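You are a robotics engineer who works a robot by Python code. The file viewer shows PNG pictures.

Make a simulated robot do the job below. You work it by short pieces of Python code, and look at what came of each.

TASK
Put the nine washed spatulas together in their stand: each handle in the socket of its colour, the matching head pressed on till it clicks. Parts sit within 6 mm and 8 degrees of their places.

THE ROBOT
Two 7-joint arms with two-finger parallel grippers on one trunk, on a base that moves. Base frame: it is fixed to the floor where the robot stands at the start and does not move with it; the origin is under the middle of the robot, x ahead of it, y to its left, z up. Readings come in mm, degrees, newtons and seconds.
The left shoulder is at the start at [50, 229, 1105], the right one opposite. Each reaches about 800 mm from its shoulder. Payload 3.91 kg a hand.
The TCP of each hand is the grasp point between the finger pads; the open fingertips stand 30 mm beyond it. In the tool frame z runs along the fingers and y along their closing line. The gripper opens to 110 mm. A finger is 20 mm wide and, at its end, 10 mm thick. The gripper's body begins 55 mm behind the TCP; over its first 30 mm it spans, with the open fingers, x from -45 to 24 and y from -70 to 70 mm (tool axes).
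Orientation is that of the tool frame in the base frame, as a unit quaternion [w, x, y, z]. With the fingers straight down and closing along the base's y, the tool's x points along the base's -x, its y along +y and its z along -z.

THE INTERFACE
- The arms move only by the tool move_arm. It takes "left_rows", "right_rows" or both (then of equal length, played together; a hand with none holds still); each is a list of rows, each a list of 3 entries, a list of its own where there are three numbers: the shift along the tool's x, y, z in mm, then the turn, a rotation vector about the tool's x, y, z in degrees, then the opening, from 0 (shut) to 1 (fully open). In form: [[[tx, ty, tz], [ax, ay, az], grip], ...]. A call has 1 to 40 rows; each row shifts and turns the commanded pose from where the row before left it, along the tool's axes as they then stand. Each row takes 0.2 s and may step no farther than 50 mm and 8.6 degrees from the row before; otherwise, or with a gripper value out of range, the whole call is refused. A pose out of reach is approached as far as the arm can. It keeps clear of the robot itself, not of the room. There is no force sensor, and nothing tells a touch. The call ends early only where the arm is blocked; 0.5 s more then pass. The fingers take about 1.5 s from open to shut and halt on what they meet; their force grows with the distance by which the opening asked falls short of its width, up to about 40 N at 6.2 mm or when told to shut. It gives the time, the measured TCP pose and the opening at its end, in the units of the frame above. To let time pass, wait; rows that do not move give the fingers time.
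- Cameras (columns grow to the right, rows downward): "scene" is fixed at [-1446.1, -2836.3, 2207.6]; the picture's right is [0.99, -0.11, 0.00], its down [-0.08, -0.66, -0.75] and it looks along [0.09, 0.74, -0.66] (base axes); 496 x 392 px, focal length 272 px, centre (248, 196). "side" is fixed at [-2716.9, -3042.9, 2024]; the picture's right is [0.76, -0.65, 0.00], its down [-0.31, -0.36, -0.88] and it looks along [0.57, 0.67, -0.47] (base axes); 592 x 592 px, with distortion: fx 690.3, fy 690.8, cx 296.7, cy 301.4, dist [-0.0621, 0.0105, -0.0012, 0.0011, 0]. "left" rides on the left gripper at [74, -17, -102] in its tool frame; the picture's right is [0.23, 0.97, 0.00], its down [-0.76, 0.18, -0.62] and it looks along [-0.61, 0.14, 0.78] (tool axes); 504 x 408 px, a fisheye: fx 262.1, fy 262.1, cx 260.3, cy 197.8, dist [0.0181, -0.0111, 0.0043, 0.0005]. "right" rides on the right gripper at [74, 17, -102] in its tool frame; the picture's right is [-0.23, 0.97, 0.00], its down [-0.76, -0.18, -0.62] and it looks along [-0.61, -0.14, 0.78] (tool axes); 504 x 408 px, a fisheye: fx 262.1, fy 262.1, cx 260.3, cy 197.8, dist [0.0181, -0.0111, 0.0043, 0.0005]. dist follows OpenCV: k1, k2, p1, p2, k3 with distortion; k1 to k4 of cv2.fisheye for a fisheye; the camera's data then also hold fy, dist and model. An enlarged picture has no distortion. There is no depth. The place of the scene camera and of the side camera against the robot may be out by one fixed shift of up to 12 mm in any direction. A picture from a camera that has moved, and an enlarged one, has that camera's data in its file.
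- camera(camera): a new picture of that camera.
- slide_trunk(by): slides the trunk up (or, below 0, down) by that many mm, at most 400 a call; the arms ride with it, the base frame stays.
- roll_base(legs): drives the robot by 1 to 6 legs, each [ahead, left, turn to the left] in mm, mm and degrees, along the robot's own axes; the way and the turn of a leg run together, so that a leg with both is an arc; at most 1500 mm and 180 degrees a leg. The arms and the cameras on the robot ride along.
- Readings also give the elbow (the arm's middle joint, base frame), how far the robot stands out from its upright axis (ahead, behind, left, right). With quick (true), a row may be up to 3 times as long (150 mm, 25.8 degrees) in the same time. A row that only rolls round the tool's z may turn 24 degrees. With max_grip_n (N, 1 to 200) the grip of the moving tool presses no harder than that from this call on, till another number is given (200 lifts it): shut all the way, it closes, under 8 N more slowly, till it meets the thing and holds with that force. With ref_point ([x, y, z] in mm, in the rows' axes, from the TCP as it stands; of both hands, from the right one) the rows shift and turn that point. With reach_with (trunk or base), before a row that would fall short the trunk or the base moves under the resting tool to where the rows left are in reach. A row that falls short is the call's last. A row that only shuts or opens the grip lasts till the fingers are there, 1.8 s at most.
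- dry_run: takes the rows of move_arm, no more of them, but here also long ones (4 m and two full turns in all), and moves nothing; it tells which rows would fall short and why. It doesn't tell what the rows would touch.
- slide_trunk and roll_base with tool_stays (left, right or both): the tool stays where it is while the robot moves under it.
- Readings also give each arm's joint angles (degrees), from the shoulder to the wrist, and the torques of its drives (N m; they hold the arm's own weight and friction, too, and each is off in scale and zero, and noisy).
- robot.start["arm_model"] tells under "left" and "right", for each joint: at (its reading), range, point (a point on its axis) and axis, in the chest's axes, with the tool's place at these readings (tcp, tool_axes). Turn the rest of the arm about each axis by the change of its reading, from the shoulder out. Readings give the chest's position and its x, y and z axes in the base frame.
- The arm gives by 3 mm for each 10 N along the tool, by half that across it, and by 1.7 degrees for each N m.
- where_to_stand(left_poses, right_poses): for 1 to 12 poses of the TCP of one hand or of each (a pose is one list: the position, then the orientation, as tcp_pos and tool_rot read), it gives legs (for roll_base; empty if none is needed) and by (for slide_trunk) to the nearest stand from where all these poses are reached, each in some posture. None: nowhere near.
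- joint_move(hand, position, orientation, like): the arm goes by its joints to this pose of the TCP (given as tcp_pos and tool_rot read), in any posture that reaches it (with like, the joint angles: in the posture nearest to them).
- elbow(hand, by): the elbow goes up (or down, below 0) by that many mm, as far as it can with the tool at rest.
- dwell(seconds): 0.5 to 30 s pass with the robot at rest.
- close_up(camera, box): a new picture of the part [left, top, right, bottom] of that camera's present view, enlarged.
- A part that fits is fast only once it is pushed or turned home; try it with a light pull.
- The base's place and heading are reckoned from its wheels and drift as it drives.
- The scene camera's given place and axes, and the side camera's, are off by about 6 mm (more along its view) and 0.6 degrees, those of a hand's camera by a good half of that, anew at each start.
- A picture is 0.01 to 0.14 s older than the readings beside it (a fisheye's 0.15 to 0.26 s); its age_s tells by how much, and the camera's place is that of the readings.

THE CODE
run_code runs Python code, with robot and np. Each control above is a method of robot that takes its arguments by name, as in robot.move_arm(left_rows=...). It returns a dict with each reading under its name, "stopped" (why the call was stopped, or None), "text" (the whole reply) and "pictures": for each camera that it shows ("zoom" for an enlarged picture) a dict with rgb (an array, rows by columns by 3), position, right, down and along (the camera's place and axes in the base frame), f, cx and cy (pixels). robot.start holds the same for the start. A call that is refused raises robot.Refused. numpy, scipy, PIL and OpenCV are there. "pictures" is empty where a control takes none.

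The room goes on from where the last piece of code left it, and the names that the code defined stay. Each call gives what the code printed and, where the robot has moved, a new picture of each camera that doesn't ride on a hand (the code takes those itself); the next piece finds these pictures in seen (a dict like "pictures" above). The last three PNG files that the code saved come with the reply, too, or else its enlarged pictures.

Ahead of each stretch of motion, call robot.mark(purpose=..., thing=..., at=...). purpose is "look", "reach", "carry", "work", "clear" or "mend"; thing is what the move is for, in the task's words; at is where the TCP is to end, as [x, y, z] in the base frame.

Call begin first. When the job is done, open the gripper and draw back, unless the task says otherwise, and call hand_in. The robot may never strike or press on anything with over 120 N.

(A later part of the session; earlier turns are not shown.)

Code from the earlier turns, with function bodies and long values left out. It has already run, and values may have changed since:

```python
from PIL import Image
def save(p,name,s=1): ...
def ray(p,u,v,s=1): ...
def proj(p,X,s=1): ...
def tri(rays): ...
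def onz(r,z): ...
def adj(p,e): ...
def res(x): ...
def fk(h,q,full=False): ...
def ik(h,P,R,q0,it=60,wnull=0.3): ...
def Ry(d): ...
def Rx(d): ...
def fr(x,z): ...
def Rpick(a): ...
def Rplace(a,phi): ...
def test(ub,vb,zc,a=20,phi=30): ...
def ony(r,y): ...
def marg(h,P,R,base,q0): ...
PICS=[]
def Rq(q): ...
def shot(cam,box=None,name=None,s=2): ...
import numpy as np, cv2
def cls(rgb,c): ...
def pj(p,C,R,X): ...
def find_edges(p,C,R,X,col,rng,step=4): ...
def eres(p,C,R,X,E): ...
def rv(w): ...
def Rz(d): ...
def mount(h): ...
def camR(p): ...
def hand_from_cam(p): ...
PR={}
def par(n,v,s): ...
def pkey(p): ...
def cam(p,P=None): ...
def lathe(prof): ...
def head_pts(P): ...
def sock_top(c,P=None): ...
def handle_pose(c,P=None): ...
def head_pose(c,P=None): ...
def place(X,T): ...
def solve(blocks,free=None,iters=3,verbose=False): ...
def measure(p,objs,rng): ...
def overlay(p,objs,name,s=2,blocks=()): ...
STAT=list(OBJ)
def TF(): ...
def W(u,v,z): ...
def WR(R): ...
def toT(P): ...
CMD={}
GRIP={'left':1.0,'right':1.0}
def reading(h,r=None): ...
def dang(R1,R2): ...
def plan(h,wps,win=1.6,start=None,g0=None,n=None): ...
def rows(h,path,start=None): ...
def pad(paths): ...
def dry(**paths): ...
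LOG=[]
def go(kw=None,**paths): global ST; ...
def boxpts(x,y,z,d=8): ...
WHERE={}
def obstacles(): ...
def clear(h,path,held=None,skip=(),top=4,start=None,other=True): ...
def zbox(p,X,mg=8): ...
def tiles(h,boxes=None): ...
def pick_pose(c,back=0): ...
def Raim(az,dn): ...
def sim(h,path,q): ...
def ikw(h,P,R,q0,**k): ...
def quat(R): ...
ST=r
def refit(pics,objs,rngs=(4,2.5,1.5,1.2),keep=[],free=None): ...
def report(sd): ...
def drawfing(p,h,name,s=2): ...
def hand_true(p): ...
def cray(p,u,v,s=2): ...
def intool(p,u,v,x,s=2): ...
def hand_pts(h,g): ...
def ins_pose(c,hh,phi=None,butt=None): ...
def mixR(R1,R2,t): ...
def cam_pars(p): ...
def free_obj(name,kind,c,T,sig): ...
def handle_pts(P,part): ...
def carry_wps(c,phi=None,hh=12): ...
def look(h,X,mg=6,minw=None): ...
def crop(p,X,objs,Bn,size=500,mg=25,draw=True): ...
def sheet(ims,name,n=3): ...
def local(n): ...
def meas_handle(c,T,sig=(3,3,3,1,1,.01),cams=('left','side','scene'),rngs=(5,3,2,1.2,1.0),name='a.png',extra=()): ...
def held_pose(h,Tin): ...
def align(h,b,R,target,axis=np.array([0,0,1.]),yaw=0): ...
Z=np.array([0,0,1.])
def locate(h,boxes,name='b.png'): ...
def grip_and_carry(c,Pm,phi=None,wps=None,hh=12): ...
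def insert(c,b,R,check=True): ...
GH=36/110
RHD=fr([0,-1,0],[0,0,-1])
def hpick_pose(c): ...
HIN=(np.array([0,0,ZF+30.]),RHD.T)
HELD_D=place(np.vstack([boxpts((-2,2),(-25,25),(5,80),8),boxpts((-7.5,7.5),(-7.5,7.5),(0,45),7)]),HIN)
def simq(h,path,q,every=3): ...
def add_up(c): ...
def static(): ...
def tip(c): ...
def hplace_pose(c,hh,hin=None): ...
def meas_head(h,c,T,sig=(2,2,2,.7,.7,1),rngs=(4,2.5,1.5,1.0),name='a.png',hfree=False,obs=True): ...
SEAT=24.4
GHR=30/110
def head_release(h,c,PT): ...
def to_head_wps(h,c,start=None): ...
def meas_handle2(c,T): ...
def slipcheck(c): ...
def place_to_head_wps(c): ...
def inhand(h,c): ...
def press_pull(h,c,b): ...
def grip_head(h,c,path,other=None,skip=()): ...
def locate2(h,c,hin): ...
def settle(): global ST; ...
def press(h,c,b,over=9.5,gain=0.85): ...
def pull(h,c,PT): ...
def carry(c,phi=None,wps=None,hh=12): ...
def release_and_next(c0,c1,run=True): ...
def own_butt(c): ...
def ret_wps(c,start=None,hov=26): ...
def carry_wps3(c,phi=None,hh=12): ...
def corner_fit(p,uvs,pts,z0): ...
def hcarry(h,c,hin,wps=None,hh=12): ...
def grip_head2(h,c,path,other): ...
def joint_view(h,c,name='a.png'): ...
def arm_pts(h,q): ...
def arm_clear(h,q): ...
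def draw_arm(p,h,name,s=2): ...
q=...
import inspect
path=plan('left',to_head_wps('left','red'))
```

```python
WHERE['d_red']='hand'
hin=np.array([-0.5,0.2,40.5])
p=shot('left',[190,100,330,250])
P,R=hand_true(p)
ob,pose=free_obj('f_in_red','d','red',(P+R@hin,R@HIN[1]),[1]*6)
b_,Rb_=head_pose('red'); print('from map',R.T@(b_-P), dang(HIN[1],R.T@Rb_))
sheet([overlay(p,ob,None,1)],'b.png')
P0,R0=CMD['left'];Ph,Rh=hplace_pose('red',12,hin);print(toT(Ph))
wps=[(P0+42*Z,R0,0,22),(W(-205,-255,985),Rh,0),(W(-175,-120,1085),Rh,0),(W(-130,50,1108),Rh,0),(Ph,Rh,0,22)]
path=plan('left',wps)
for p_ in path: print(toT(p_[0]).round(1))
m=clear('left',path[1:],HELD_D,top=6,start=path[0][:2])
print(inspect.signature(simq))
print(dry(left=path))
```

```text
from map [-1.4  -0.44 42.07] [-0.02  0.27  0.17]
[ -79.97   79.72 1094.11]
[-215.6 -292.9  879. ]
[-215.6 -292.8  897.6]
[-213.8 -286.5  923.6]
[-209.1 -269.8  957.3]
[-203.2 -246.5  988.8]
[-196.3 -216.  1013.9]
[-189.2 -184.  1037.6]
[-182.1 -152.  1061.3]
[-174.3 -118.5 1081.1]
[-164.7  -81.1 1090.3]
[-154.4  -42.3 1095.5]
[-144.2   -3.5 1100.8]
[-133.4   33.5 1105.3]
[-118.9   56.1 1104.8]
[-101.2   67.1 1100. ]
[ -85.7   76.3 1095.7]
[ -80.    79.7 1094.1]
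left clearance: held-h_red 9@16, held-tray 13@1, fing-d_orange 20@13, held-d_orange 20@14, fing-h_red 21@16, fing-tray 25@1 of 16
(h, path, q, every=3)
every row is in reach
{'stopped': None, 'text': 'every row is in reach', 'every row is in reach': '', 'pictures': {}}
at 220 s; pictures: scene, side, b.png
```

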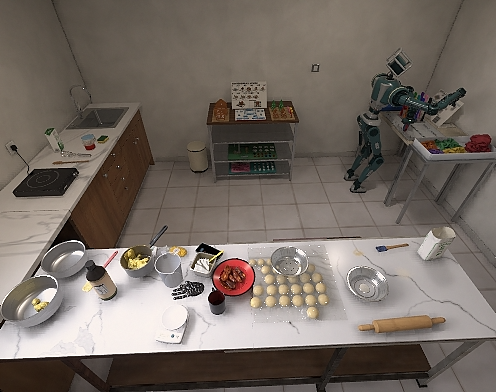

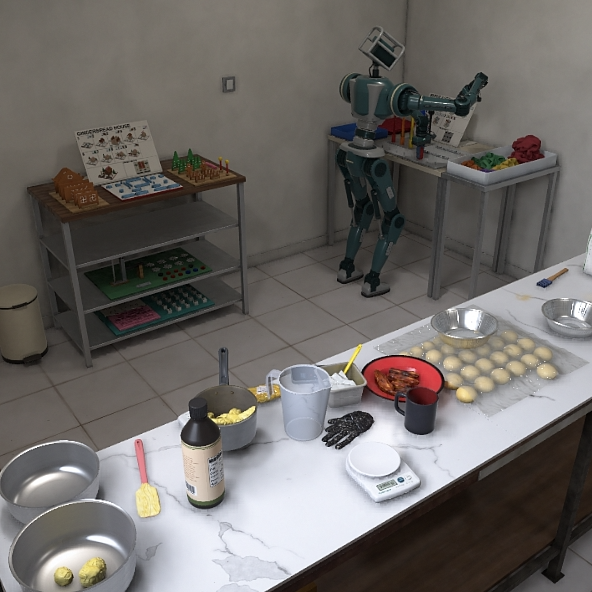

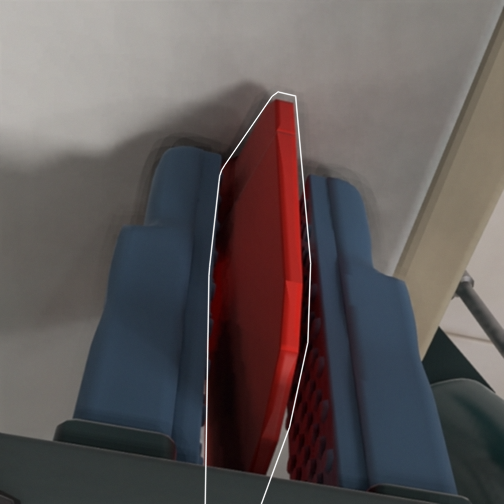

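```python
ims=[]
for hh_ in ([-1.5,0.2,40.5],[-1.4,0.2,42],[-2.5,0.2,41.5]):
    ob,pose=free_obj('f_in_red','d','red',(P+R@np.array(hh_),R@HIN[1]),[1]*6)
    ims.append(overlay(p,ob,None,1))
sheet(ims,'b.png')
print(HIN)
import glob,os
print(sorted(glob.glob('*_zoom.png'),key=os.path.getmtime)[-5:], os.getcwd())
try:
    qs=simq('left',path,ST['left_joint angles'])
    print(type(qs), qs if qs is None else len(qs))
except Exception as e: print(e)
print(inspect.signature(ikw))
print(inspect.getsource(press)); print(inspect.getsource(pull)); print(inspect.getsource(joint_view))
```

```text
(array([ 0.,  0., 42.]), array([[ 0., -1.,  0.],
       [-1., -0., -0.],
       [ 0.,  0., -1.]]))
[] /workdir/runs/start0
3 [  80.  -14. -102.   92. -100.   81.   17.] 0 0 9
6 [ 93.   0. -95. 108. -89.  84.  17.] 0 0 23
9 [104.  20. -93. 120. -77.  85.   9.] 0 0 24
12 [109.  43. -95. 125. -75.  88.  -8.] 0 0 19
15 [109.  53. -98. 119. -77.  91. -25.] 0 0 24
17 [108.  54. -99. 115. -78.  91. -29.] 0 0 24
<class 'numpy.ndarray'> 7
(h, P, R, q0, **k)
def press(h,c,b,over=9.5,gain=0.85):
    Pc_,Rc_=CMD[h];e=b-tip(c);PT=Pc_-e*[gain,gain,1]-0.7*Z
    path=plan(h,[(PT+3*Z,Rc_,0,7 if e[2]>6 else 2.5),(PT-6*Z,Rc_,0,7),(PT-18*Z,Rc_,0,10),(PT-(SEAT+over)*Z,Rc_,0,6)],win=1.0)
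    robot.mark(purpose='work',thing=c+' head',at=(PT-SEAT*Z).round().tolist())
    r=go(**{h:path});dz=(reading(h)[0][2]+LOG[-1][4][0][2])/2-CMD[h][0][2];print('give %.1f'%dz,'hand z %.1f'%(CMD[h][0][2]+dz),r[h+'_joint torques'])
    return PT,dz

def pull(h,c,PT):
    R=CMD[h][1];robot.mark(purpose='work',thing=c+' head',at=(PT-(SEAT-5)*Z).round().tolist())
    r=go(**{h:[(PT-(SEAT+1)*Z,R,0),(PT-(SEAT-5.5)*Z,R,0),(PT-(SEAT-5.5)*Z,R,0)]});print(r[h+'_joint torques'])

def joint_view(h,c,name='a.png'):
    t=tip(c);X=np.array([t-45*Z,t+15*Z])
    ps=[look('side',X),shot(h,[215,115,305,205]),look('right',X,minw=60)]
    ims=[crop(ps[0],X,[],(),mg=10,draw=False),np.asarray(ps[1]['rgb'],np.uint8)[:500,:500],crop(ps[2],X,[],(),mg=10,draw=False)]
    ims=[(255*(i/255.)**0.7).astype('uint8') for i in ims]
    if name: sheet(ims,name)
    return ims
at 220 s; pictures: b.png
```

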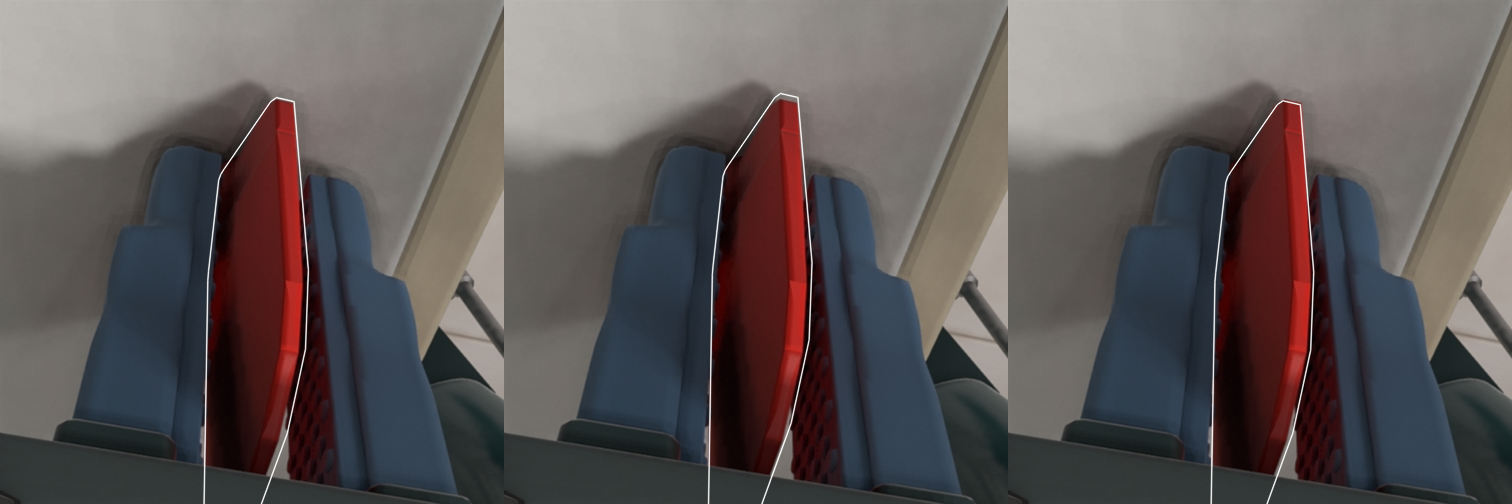

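```python
al=np.array(p['along']);R_=hand_true(p)[1];a0=R_.T@al
c_=[]
for i,q_ in enumerate(PICS):
    if q_['cam']=='left' and abs(q_['f']-p['f'])<1 and 13<q_['st']['left_gripper_width']<16.5:
        c_.append(i);print(i,q_['st'].get('time',q_['st'].get('t')),toT(np.array(q_['st']['left_tcp_pos'])).round(1),q_['st']['left_gripper_width'])
ims=[]
for i in c_[-5:]:
    q_=PICS[i];Pq,Rq=hand_true(q_)
    ob,pose=free_obj('f_in_red','d','red',(Pq+Rq@np.array([-0.5,0.2,40.5]),Rq@HIN[1]),[1]*6)
    ims.append(overlay(q_,ob,None,1)[50:500,130:400])
sheet(ims,'b.png',5)
```

```text
135 53.4 [-215.   -96.3  870.9] 14.5
151 56.8 [  81.6   78.3 1093.5] 14.4
194 65.5 [-215.3 -226.9  872.4] 14.2
227 77.1 [-214.2   38.6  872.2] 14.7
324 137.4 [-215.9  104.3  872.5] 14.3
347 149.2 [-217.1 -160.8  872.4] 14.4
469 207.4 [-215.5  -29.5  871.1] 14.1
498 219.7 [-215.9 -294.9  872.2] 14.3
500 219.7 [-215.9 -294.9  872.2] 14.3
at 220 s; pictures: b.png
```

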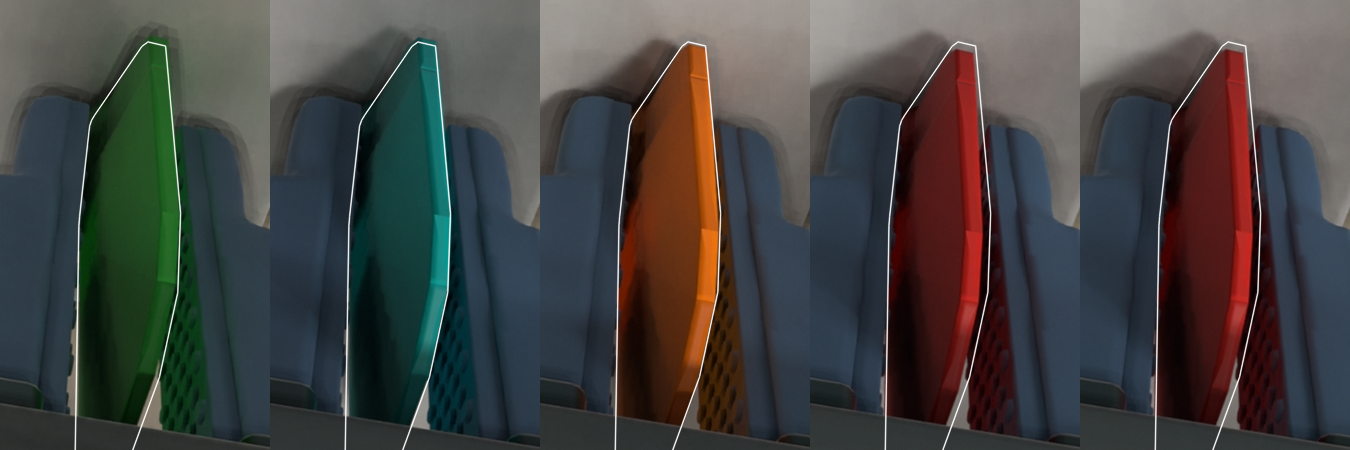

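```python
hin=np.array([-1.6,0.1,41.4])
P0,R0=CMD['left'];Ph,Rh=hplace_pose('red',12,hin)
wps=[(P0+44*Z,R0,0,22),(W(-208,-255,985),Rh,0),(W(-178,-120,1085),Rh,0),(W(-132,52,1110),Rh,0),(Ph,Rh,0,22)]
path=plan('left',wps)
q=np.array(ST['left_joint angles']);cl=[]
for P_,R_,g_ in path:
    o=ikw('left',P_,R_,q); q=o[0] if isinstance(o,tuple) else o
    cl.append(arm_clear('left',q)[0])
print(cl)
assert min(cl)>15
hcarry('left','red',hin,wps=wps)
settle()
b=locate2('left','red',hin)
print('read-cmd',(reading('left')[0]-CMD['left'][0])@TF()[1])
```

```text
[23, 20, 14, 43, 80, 110, 120, 122, 130, 136, 140, 145, 151, 154, 149, 142, 140]
Traceback (most recent call last):
  File "code91", line 10, in <module>
    assert min(cl)>15
           ^^^^^^^^^^
AssertionError
at 220 s; pictures: none, as the robot has not moved
```

```python
def clr(wps):
    path=plan('left',wps)
    q=np.array(ST['left_joint angles']);cl=[]
    for P_,R_,g_ in path:
        o=ikw('left',P_,R_,q); q=o[0] if isinstance(o,tuple) else o
        a=arm_clear('left',q);cl.append((a[0],a[2].tolist()))
    return cl
for w1,w2 in (((-208,-255,985),(-178,-120,1085)),((-228,-250,975),(-185,-120,1080)),((-222,-235,965),(-185,-110,1075))):
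    wps=[(P0+40*Z,R0,0,22),(W(*w1),Rh,0),(W(*w2),Rh,0),(W(-132,52,1110),Rh,0),(Ph,Rh,0,22)]
    print(w1,clr(wps)[:7])
print(ST['left_elbow'] if 'left_elbow' in ST else list(ST))
```

```text
(-208, -255, 985) [(23, [-156.0, -3.0, 1124.0]), (20, [-151.0, -4.0, 1141.0]), (14, [-143.0, 2.0, 1169.0]), (46, [-135.0, 17.0, 1207.0]), (83, [-131.0, 40.0, 1243.0]), (111, [-130.0, 71.0, 1271.0]), (119, [-134.0, 106.0, 1294.0])]
(-228, -250, 975) [(23, [-156.0, -3.0, 1124.0]), (20, [-151.0, -4.0, 1141.0]), (13, [-143.0, 2.0, 1167.0]), (43, [-135.0, 18.0, 1204.0]), (79, [-130.0, 41.0, 1240.0]), (109, [-130.0, 73.0, 1269.0]), (119, [-134.0, 108.0, 1292.0])]
(-222, -235, 965) [(23, [-156.0, -3.0, 1124.0]), (20, [-151.0, -4.0, 1141.0]), (12, [-143.0, 5.0, 1165.0]), (35, [-133.0, 26.0, 1197.0]), (67, [-128.0, 53.0, 1230.0]), (100, [-128.0, 84.0, 1259.0]), (106, [-132.0, 117.0, 1283.0])]
[586.7, -180.6, 1144.9]
at 220 s; pictures: none, as the robot has not moved
```

```python
pr=shot('right',None,'a.png')
print(pr['rgb'].shape)
```

```text
(408, 504, 3)
at 220 s; pictures: a.png
```

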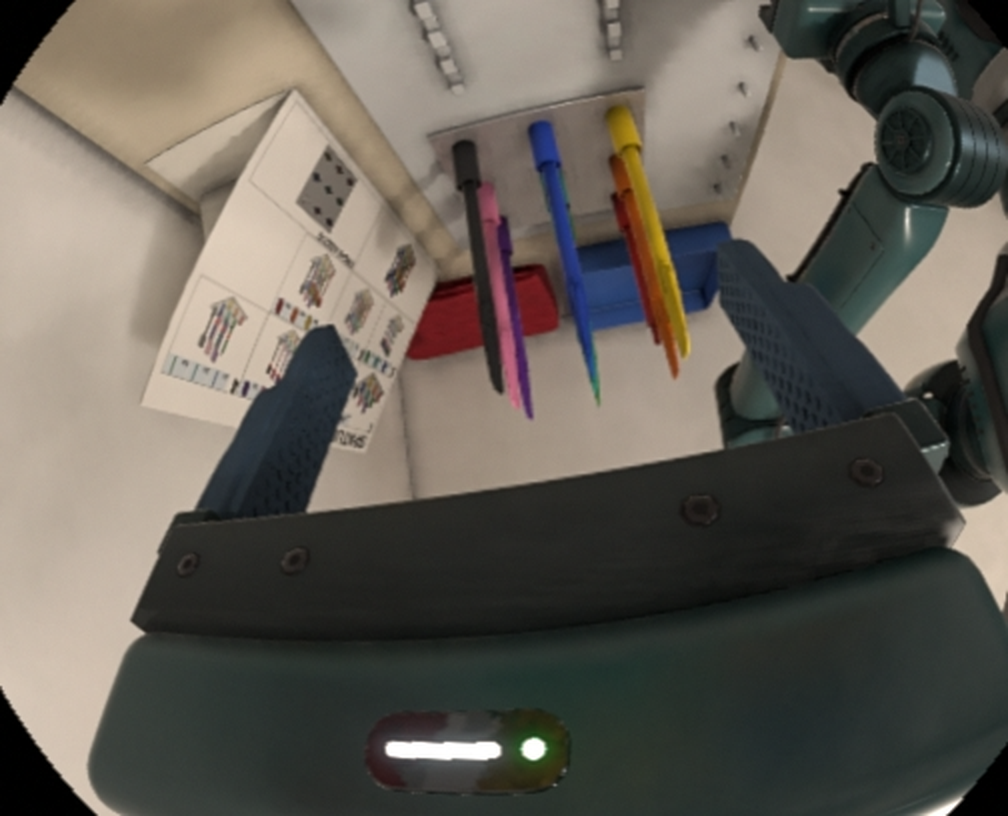

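```python
wps=[(P0+44*Z,R0,0,22),(W(-208,-255,985),Rh,0),(W(-178,-120,1085),Rh,0),(W(-132,52,1110),Rh,0),(Ph,Rh,0,22)]
hcarry('left','red',hin,wps=wps)
settle()
b=locate2('left','red',hin)
print('read-cmd',(reading('left')[0]-CMD['left'][0])@TF()[1])
```

```text
left clearance: held-h_red 10@16, held-tray 13@1, held-d_orange 21@14, fing-h_red 22@16, fing-d_orange 22@13, fing-tray 25@1 of 17
every row is in reach
Traceback (most recent call last):
  File "code94", line 2, in <module>
    hcarry('left','red',hin,wps=wps)
    ~~~~~~^^^^^^^^^^^^^^^^^^^^^^^^^^
  File "code77", line 17, in hcarry
    return go(**{h:path})
TypeError: 'numpy.ndarray' object is not callable
at 223 s; pictures: scene, side
```

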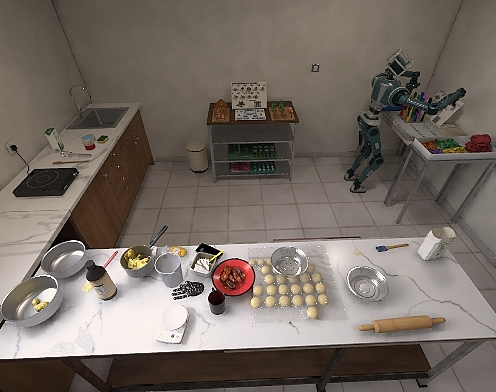

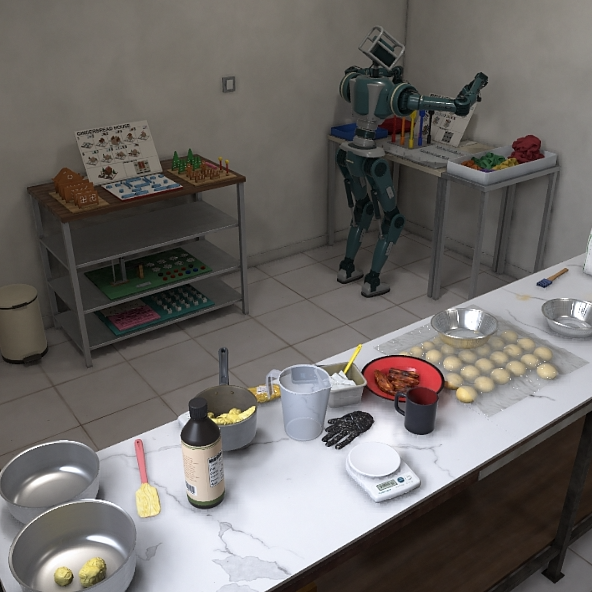

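```python
import types,dis
def names(co):
    s=set(co.co_names)
    for c in co.co_consts:
        if isinstance(c,types.CodeType): s|=names(c)
    return s
used={}
for k,v in list(globals().items()):
    if isinstance(v,types.FunctionType) and v.__globals__ is globals():
        for n in names(v.__code__): used.setdefault(n,[]).append(k)
for n in ['al','a0','c_','cl','o','pr','q','i','qs','q_','R_','P_','g_','Pq','Rq','ims','hh_','b_','Rb_','p_','f','w1','w2','m','ob','pose','P','R','p','k','v','names','clr','wps','path','P0','R0','Ph','Rh']:
    if n in used: print(n,type(globals().get(n)).__name__,used[n])
print(names(go.__code__))
print(toT(CMD['left'][0]),toT(np.array(ST['left_tcp_pos'])),ST['stopped'],ST['left_gripper_width'],len(LOG))
```

```text
c_ list ['find_edges', 'solve']
Rq ndarray ['reading']
names function ['names', 'res']
{'pad', 'GRIP', 'np', 'reading', 'round', 'CMD', 'dang', 'len', 'items', 'rows', 'print', 'ST', 'LOG', 'TF', 'robot', 'move_arm', 'shot', 'hand_from_cam', 'toT', 'append'}
[ -80.07   78.62 1095.01] [ -79.19   76.83 1094.8 ] None 14.3 96
at 223 s; pictures: none, as the robot has not moved
```

```python
dis.dis(reading)
from scipy.spatial.transform import Rotation as _Rot
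def Rq(q): return _Rot.from_quat([q[1],q[2],q[3],q[0]]).as_matrix()
names=list(STAT)
print(reading('left'), CMD['left'], GRIP)
print(Ph, LOG[-1][:2] if len(LOG) else None)
```

```text
8           RESUME                   0

  9           LOAD_FAST                1 (r)
              COPY                     1
              TO_BOOL
              POP_JUMP_IF_TRUE         6 (to L1)
              POP_TOP
              LOAD_GLOBAL              0 (ST)
      L1:     STORE_FAST               1 (r)
              LOAD_GLOBAL              2 (np)
              LOAD_ATTR                5 (array + NULL|self)
              LOAD_FAST_LOAD_FAST     16 (r, h)
              LOAD_CONST               1 ('_tcp_pos')
              BINARY_OP                0 (+)
              BINARY_SUBSCR
              CALL                     1
              LOAD_GLOBAL              7 (Rq + NULL)
              LOAD_FAST_LOAD_FAST     16 (r, h)
              LOAD_CONST               2 ('_tool_rot')
              BINARY_OP                0 (+)
              BINARY_SUBSCR
              CALL                     1
              BUILD_TUPLE              2
              RETURN_VALUE
(array([ 666.9,  -97. , 1094.8]), array([[-0.09, -1.  ,  0.  ],
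       [-1.  ,  0.09,  0.  ],
       [-0.  , -0.  , -1.  ]])) (array([ 666.18,  -95.14, 1095.01]), array([[-0.09, -1.  ,  0.  ],
       [-1.  ,  0.09,  0.  ],
       [-0.  ,  0.  , -1.  ]])) {'left': 0.0, 'right': 1.0}
[ 666.18  -95.14 1095.01] ('left', 219.7)
at 223 s; pictures: none, as the robot has not moved
```

```python
b=locate2('left','red',hin)
print('read-cmd',(reading('left')[0]-CMD['left'][0])@TF()[1], dang(CMD['left'][1],reading('left')[1])@TF()[1])
for L in LOG[-8:]: print(L[0],L[1],toT(L[2][0]).round(1) if isinstance(L[2],tuple) else L[2])
```

```text
n 636 median |r| mm 0.184 p90 0.85
hand-cmd [-1.72 -1.22 -1.63] [ 0.3  -0.01  0.01] sd [0.26 0.28 0.17] tip [  0.05   0.22 152.4 ] head-tip [-1.76 -1.22 12.3 ]
read-cmd [ 0.88 -1.79 -0.21] [ 0.08 -0.08 -0.01]
right 203.5 [ -78.9  -81.  1059.2]
left 207.4 [-215.6  -28.   872.2]
right 207.4 [  10. -385. 1165.]
left 210.0 [ -80.    -0.4 1092.8]
left 212.3 [ -78.8    1.5 1046.9]
left 213.2 [ -78.8    1.5 1061.9]
left 213.9 [ -78.8    1.5 1055.9]
left 219.7 [-215.6 -292.9  872.2]
at 223 s; pictures: a.png
```

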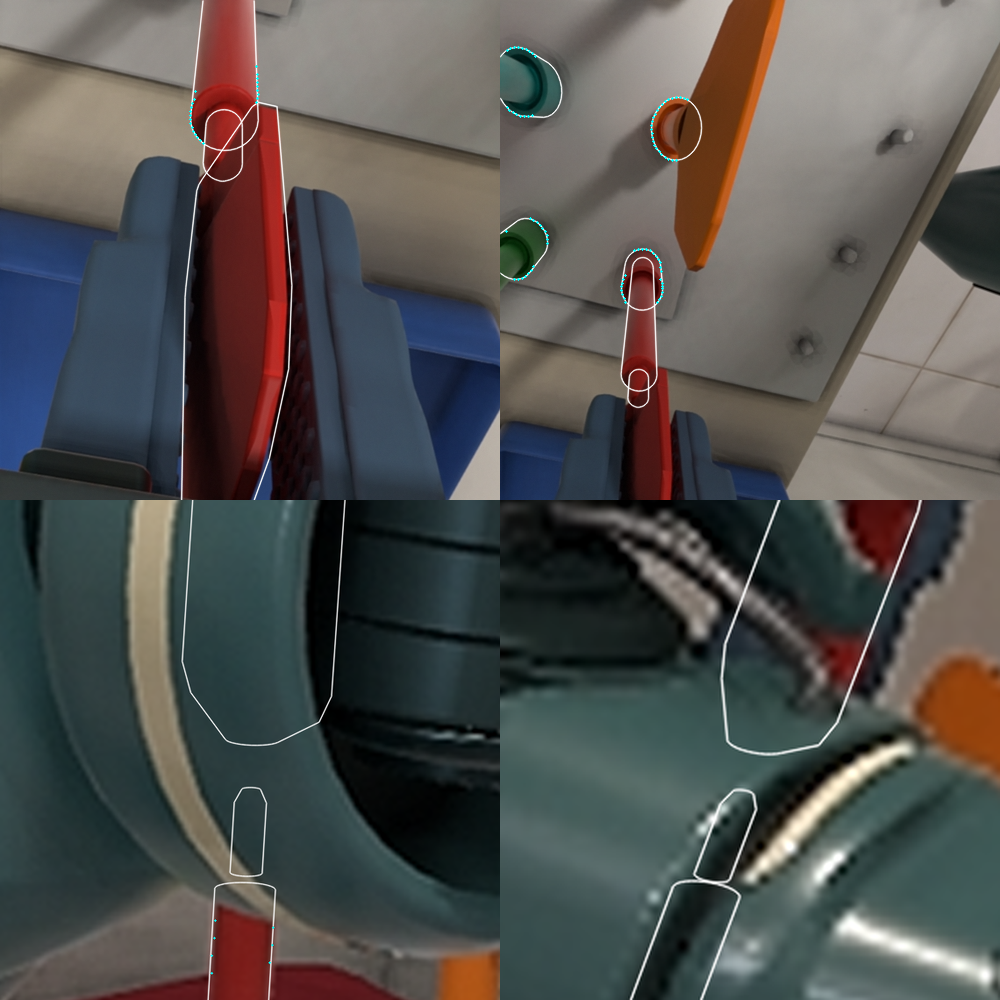

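```python
settle()
b=locate2('left','red',hin)
PR['up_red'][2]=0
print('head-tip',(b-tip('red'))@TF()[1])
print('read-cmd',(reading('left')[0]-CMD['left'][0])@TF()[1], dang(CMD['left'][1],reading('left')[1])@TF()[1])
for L in LOG[-6:]: print(L[0],L[1],[ (np.round(x[0]@TF()[1],1) if i_==4 else np.round(toT(x[0]),1)) for i_,x in enumerate(L) if isinstance(x,tuple)])
t=tip('red');X=np.array([t-45*Z,t+45*Z])
prr=look('right',X,minw=60)
sheet([crop(prr,X,[],(),mg=10,draw=False)],'b.png')
```

```text
n 639 median |r| mm 0.185 p90 0.86
hand-cmd [-0.47 -0.89 -2.4 ] [ 0.37 -0.15  0.06] sd [0.26 0.28 0.17] tip [ -0.16   0.07 152.35] head-tip [-0.21 -0.7  11.58]
head-tip [-0.21 -0.7   9.62]
read-cmd [ 0.81 -2.1  -0.11] [ 0.01 -0.16 -0.01]
right 207.4 [array([  10., -385., 1165.]), array([  11. , -385.6, 1165.2]), array([ 765.2, -498.9, 1166.9])]
left 210.0 [array([ -80. ,   -0.4, 1092.8]), array([ -80.8,   -3.2, 1092.7]), array([ 672.3, -117.6, 1093.1])]
left 212.3 [array([ -78.8,    1.5, 1046.9]), array([ -79.6,   -1. , 1056.8]), array([ 672.9, -114.7, 1055.7])]
left 213.2 [array([ -78.8,    1.5, 1061.9]), array([ -78.2,    1.3, 1062.3]), array([ 673.4, -113.3, 1061.9])]
left 213.9 [array([ -78.8,    1.5, 1055.9]), array([ -78.5,    0.8, 1057.1]), array([ 673.1, -113.8, 1054.5])]
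left 219.7 [array([-215.6, -292.9,  872.2]), array([-215.9, -294.9,  872.2]), array([ 535.8, -408.3,  872.3])]
at 224 s; pictures: scene, side, a.png, b.png
```

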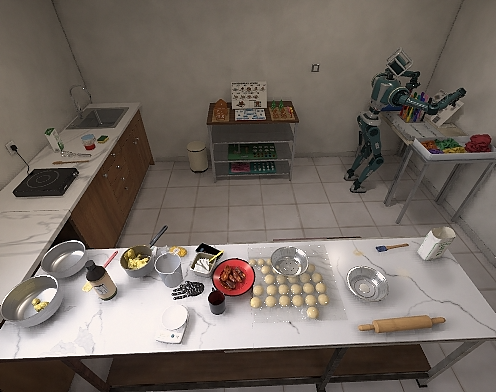

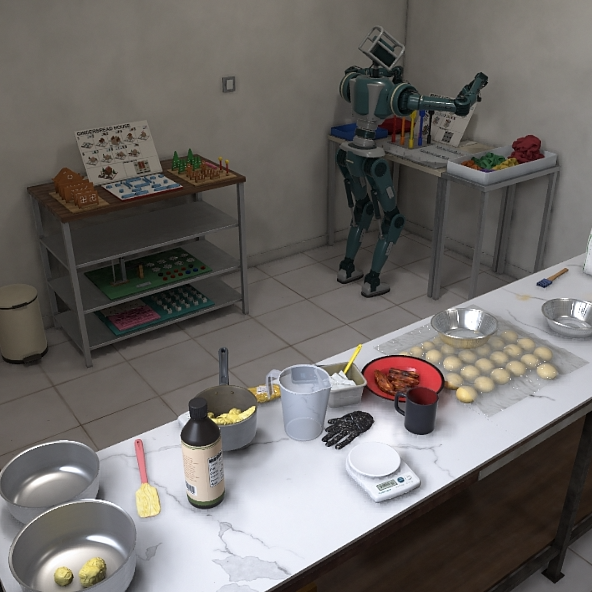

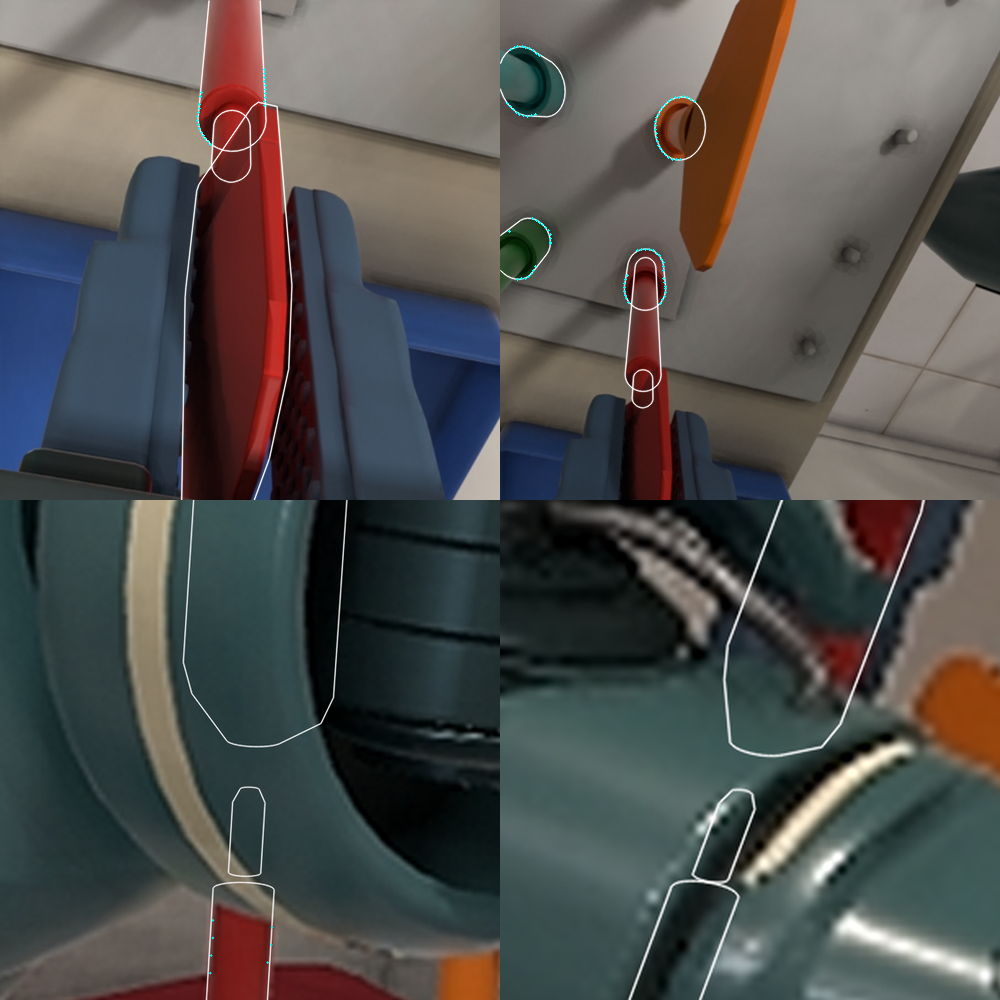

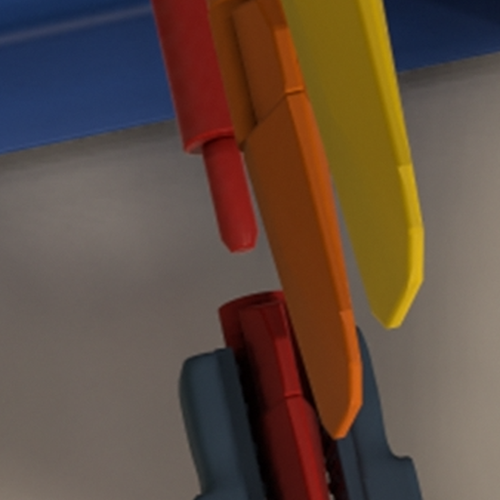

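```python
PT=press_pull('left','red',b+0.6*Z)
```

```text
left t=225.9 rows=8 at [ -79.9   79.2 1050.2] read-cmd [ 1.6 -1.7  8.3] [-0.02 -0.49 -0.09] cam-cmd [ 0.3 -2.5  8.3] [-0.06 -0.45  0.  ] w 14.3
   q [ 91.  54. -86. 116. -88.  94. -28.] elbow [-238.  331. 1225.] chest [-487. -134. 1221.]
give 8.3 hand z 1058.5 [4.51, -0.05, 0.87, 0.31, -0.12, -0.1, 0.06]
left t=226.7 rows=3 at [ -79.9   79.2 1065.2] read-cmd [ 0.2 -1.4  1.3] [ 0.15 -0.17 -0.09] cam-cmd [ 1.4 -0.9  0.4] [-0.01 -0.04 -0.01] w 14.3
   q [ 92.  54. -85. 116. -86.  95. -28.] elbow [-235.  330. 1228.] chest [-486. -134. 1221.]
[10.87, 0.26, 5.9, -0.69, 0.02, 0.11, 0.03]
at 227 s; pictures: scene, side, a.png
```

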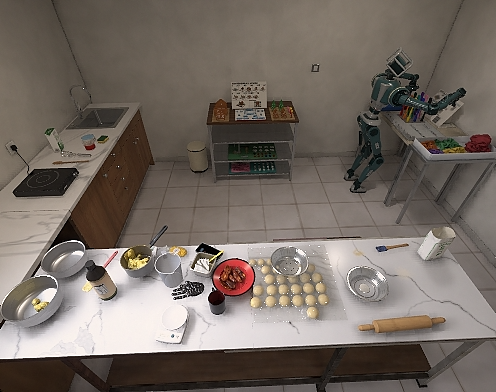

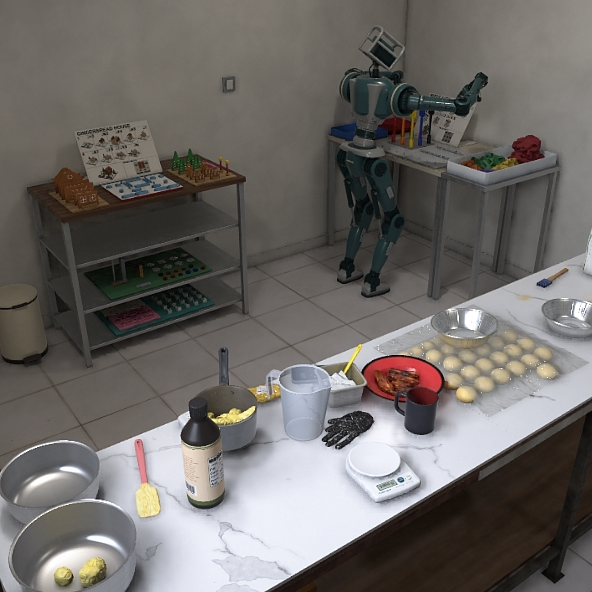

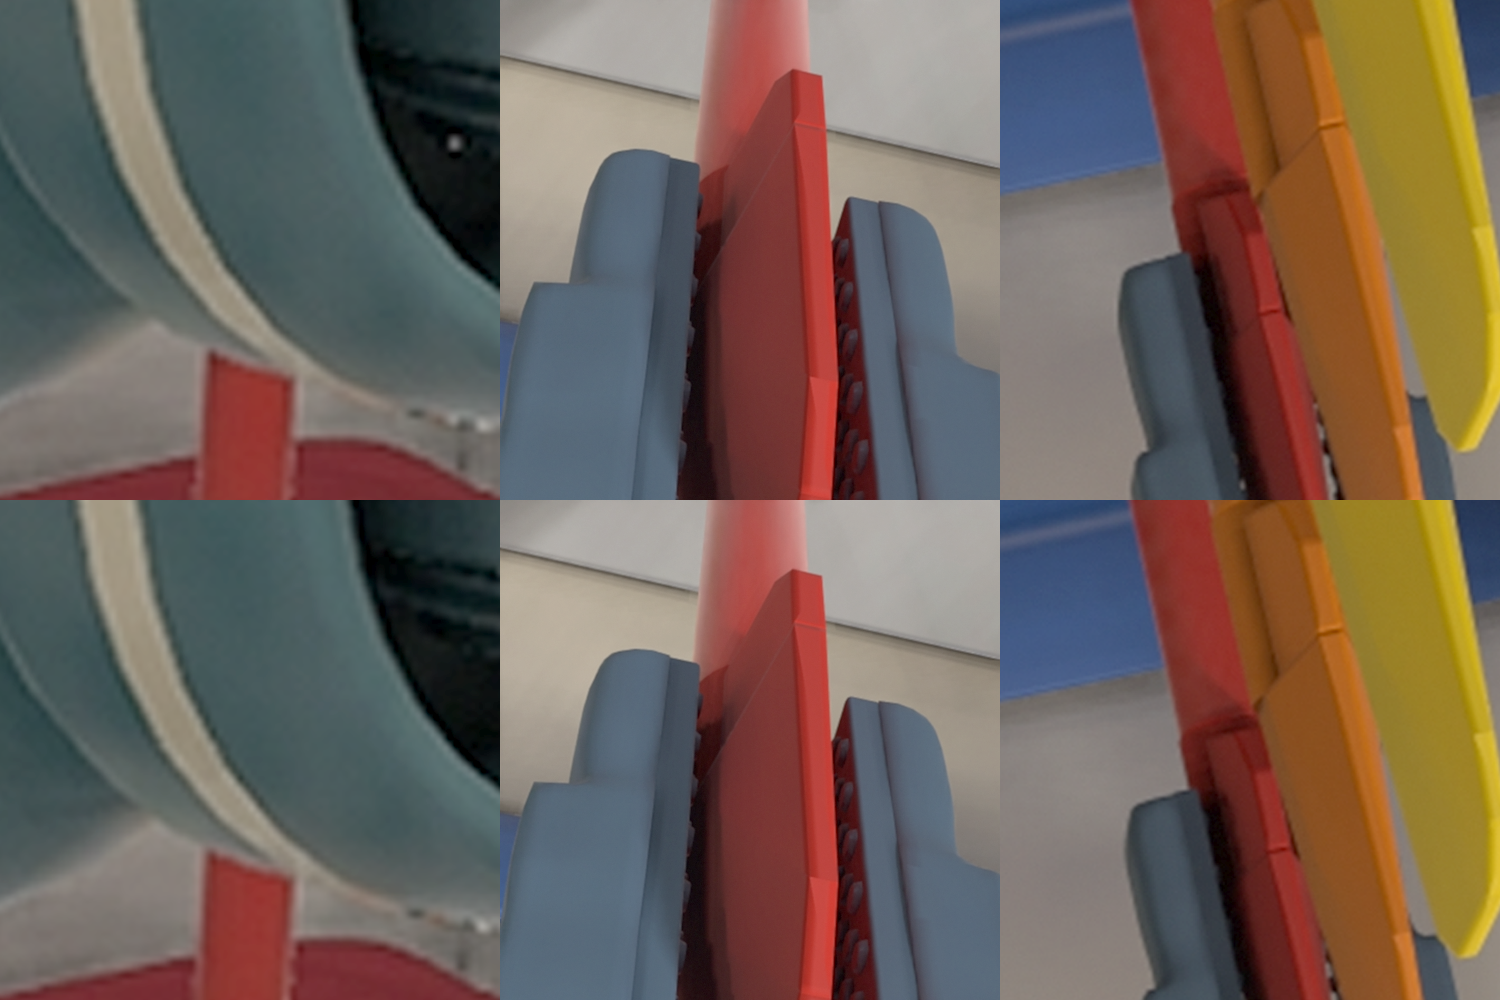

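```python
R=CMD['left'][1];Pz=PT-(SEAT+0.5)*Z
WHERE['d_red']='stand'
end=W(-150,230,1165)
path=plan('left',[(Pz+98*Z,R,GH,34),(W(-105,135,1168),R,0.6),(end,R,1.0)],start=(Pz,R),g0=GHR)
for p_ in path: print(toT(p_[0]).round(1),round(p_[2]*110))
m=clear('left',path,top=5,start=(Pz,R))
full_=[(Pz,R,0),(Pz,R,GHR)]+path
d=robot.dry_run(left_rows=rows('left',full_))['text'];print(d)
assert m>4 and 'short' not in d
robot.mark(purpose='clear',thing='red head',at=end.round().tolist())
go(left=[(Pz,R,0),(Pz,R,GHR)])
print(ST['left_gripper_width'])
assert ST['left_gripper_width']>26
go(left=path)
print(ST['stopped'],ST['left_gripper_width'],ST['right_gripper_width'])
```

```text
[ -79.9   79.2 1069.7] 31
[ -79.9   79.2 1098.3] 32
[ -79.9   79.2 1130.9] 34
[ -83.6   87.4 1154.7] 40
[ -93.6  109.7 1163.1] 52
[-105.6  136.1 1166.8] 66
[-119.1  164.8 1167.1] 80
[-133.2  194.5 1166.1] 94
[-145.5  220.4 1165.3] 106
[-150.  230. 1165.] 110
left clearance: fing-h_red 7@1, fing-d_red 7@1, body-d_green 18@1, body-d_red 18@1, body-d_orange 35@1 of 10
every row is in reach
left t=227.3 rows=2 at [ -79.9   79.2 1059.2] read-cmd [ 1.4 -1.6  1.5] [ 0.15 -0.17 -0.09] cam-cmd [ 1.8 -2.2 -0.6] [ 0.01 -0.06 -0.06] w 30.2
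   q [ 91.  54. -86. 116. -87.  94. -28.] elbow [-239.  334. 1224.] chest [-486. -134. 1221.]
30.2
left t=229.9 rows=10 at [-150.  230. 1165.] read-cmd [1.8 1.1 1.2] [ 0.08  0.08 -0.33] cam-cmd [ 0.9 -0.7 -0.1] [ 0.13  0.15 -0.23] w 110.1
   q [102.  81. -75. 118. -75. 112. -49.] elbow [-367.  399. 1238.] chest [-487. -135. 1218.]
None 110.1 109.8
at 230 s; pictures: scene, side
```

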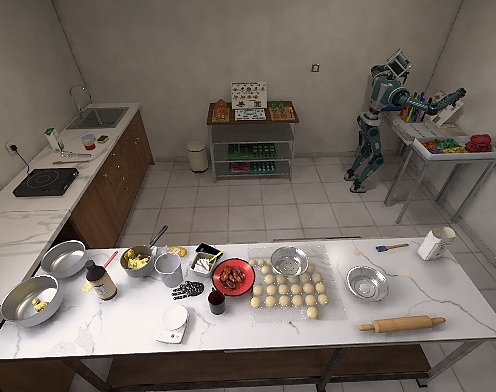

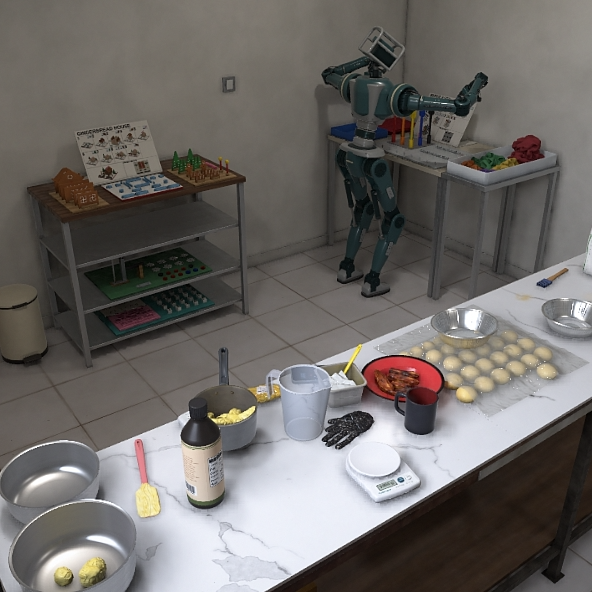

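```python
pL=shot('left',None)
pL2=shot('left',[90,10,290,210])
pR2=shot('right',[205,35,385,215])
pS=shot('side',[372,85,471,184]);pC=shot('scene',[385,70,468,136])
from PIL import Image
def big(p,s=2,g=0.8):
    im=(255*(np.asarray(p['rgb'])/255.)**g).astype('uint8');return Image.fromarray(im).resize((int(im.shape[1]*s),int(im.shape[0]*s)),Image.LANCZOS)
big(pL2).save('a.png');big(pR2).rotate(180).save('b.png')
sheet([np.asarray(pS['rgb'],np.uint8),np.asarray(pC['rgb'],np.uint8),np.asarray(pL['rgb'],np.uint8)],'c.png')
```

```text
Traceback (most recent call last):
  File "code101", line 9, in <module>
    sheet([np.asarray(pS['rgb'],np.uint8),np.asarray(pC['rgb'],np.uint8),np.asarray(pL['rgb'],np.uint8)],'c.png')
    ~~~~~^^^^^^^^^^^^^^^^^^^^^^^^^^^^^^^^^^^^^^^^^^^^^^^^^^^^^^^^^^^^^^^^^^^^^^^^^^^^^^^^^^^^^^^^^^^^^^^^^^^^^^^^
  File "code24", line 23, in sheet
    Image.fromarray(np.vstack([np.hstack(ims[i:i+n]) for i in range(0,len(ims),n)])).save(name)
                               ~~~~~~~~~^^^^^^^^^^^^
ValueError: all the input array dimensions except for the concatenation axis must match exactly, but along dimension 0, the array at index 0 has size 592 and the array at index 1 has size 392
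at 230 s; pictures: a.png, b.png
```

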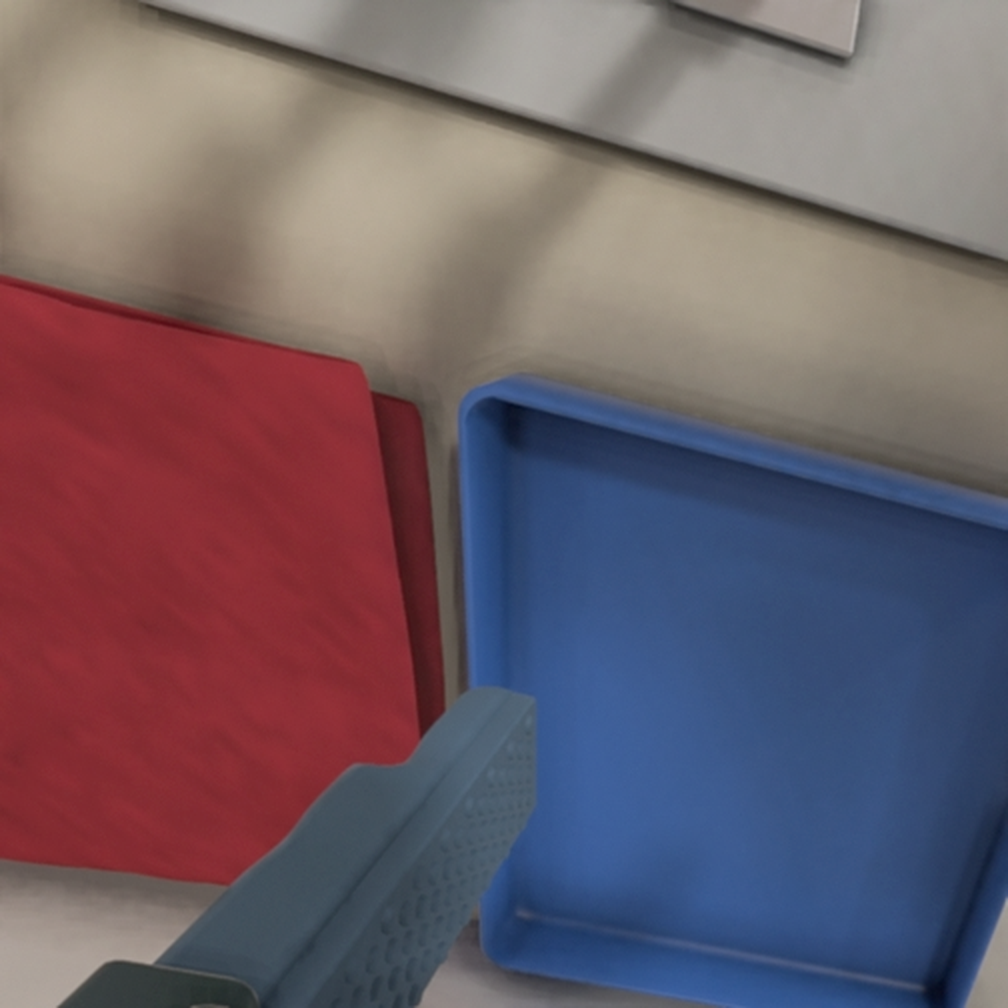

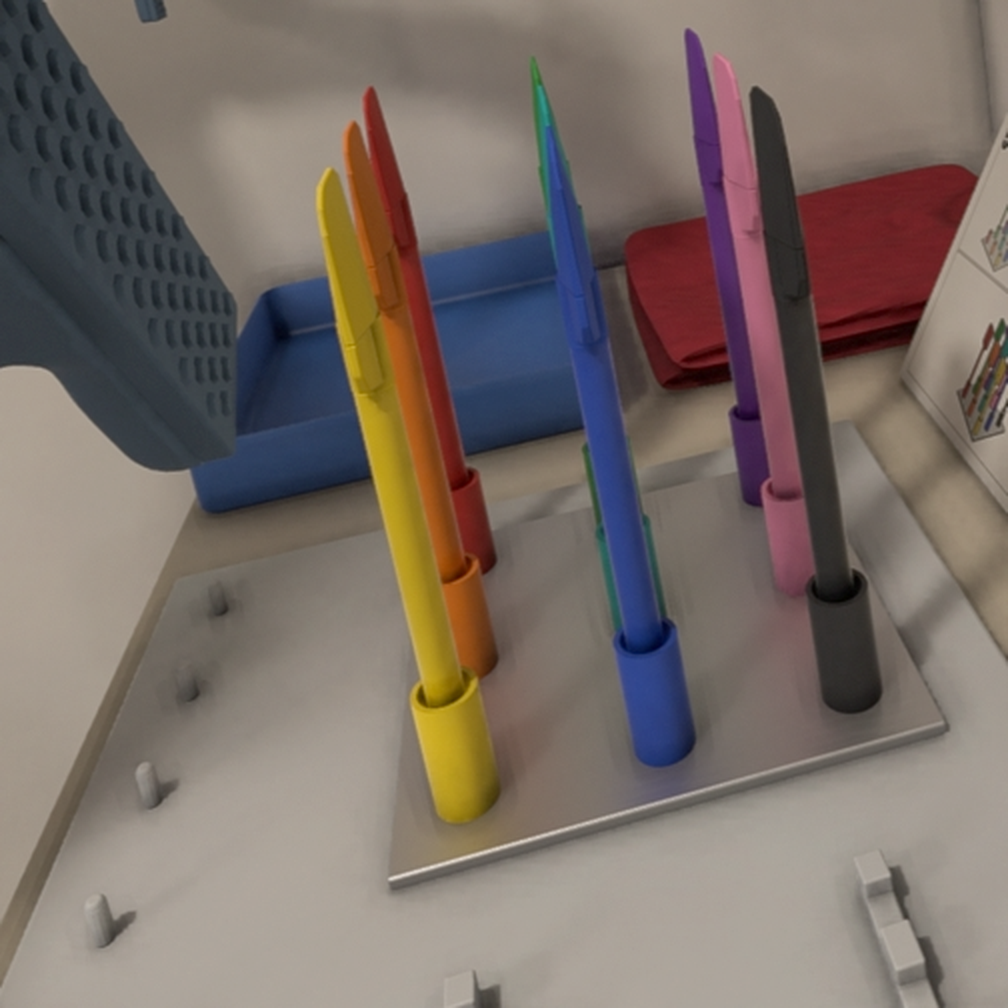

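```python
from PIL import ImageDraw
cols=['purple','pink','black','green','teal','blue','red','orange','yellow']
def pin_proj(p,X):
    d=X-np.array(p['position']);z=d@np.array(p['along'])
    return np.c_[p['cx']+p['f']*(d@np.array(p['right']))/z,p['cy']+p['f']*(d@np.array(p['down']))/z]
Bn,sd=refit([pR2],[o for o in static() if not o.startswith('up_')],(4,2.5,1.5,1.0),free=local)
obs_=[]
for c in cols:
    s=sock_top(c)
    o_,_=free_obj('f_fin_'+c,'d',c,(s+(154.3-SEAT+0.0)*Z,WR(RHD)@HIN[1]),[1]*6);obs_+=o_
im=overlay(pR2,obs_,None,2)
Image.fromarray(np.asarray(im,np.uint8)).rotate(180).save('a.png')
a=big(pS,1.5);c2=big(pC,888/392)
sh=Image.new('RGB',(a.width+c2.width,888));sh.paste(a,(0,0));sh.paste(c2,(a.width,0));sh.save('b.png')
big(pL).save('c.png')
```

```text
n 200 median |r| mm 0.239 p90 0.51
at 230 s; pictures: a.png, c.png
```

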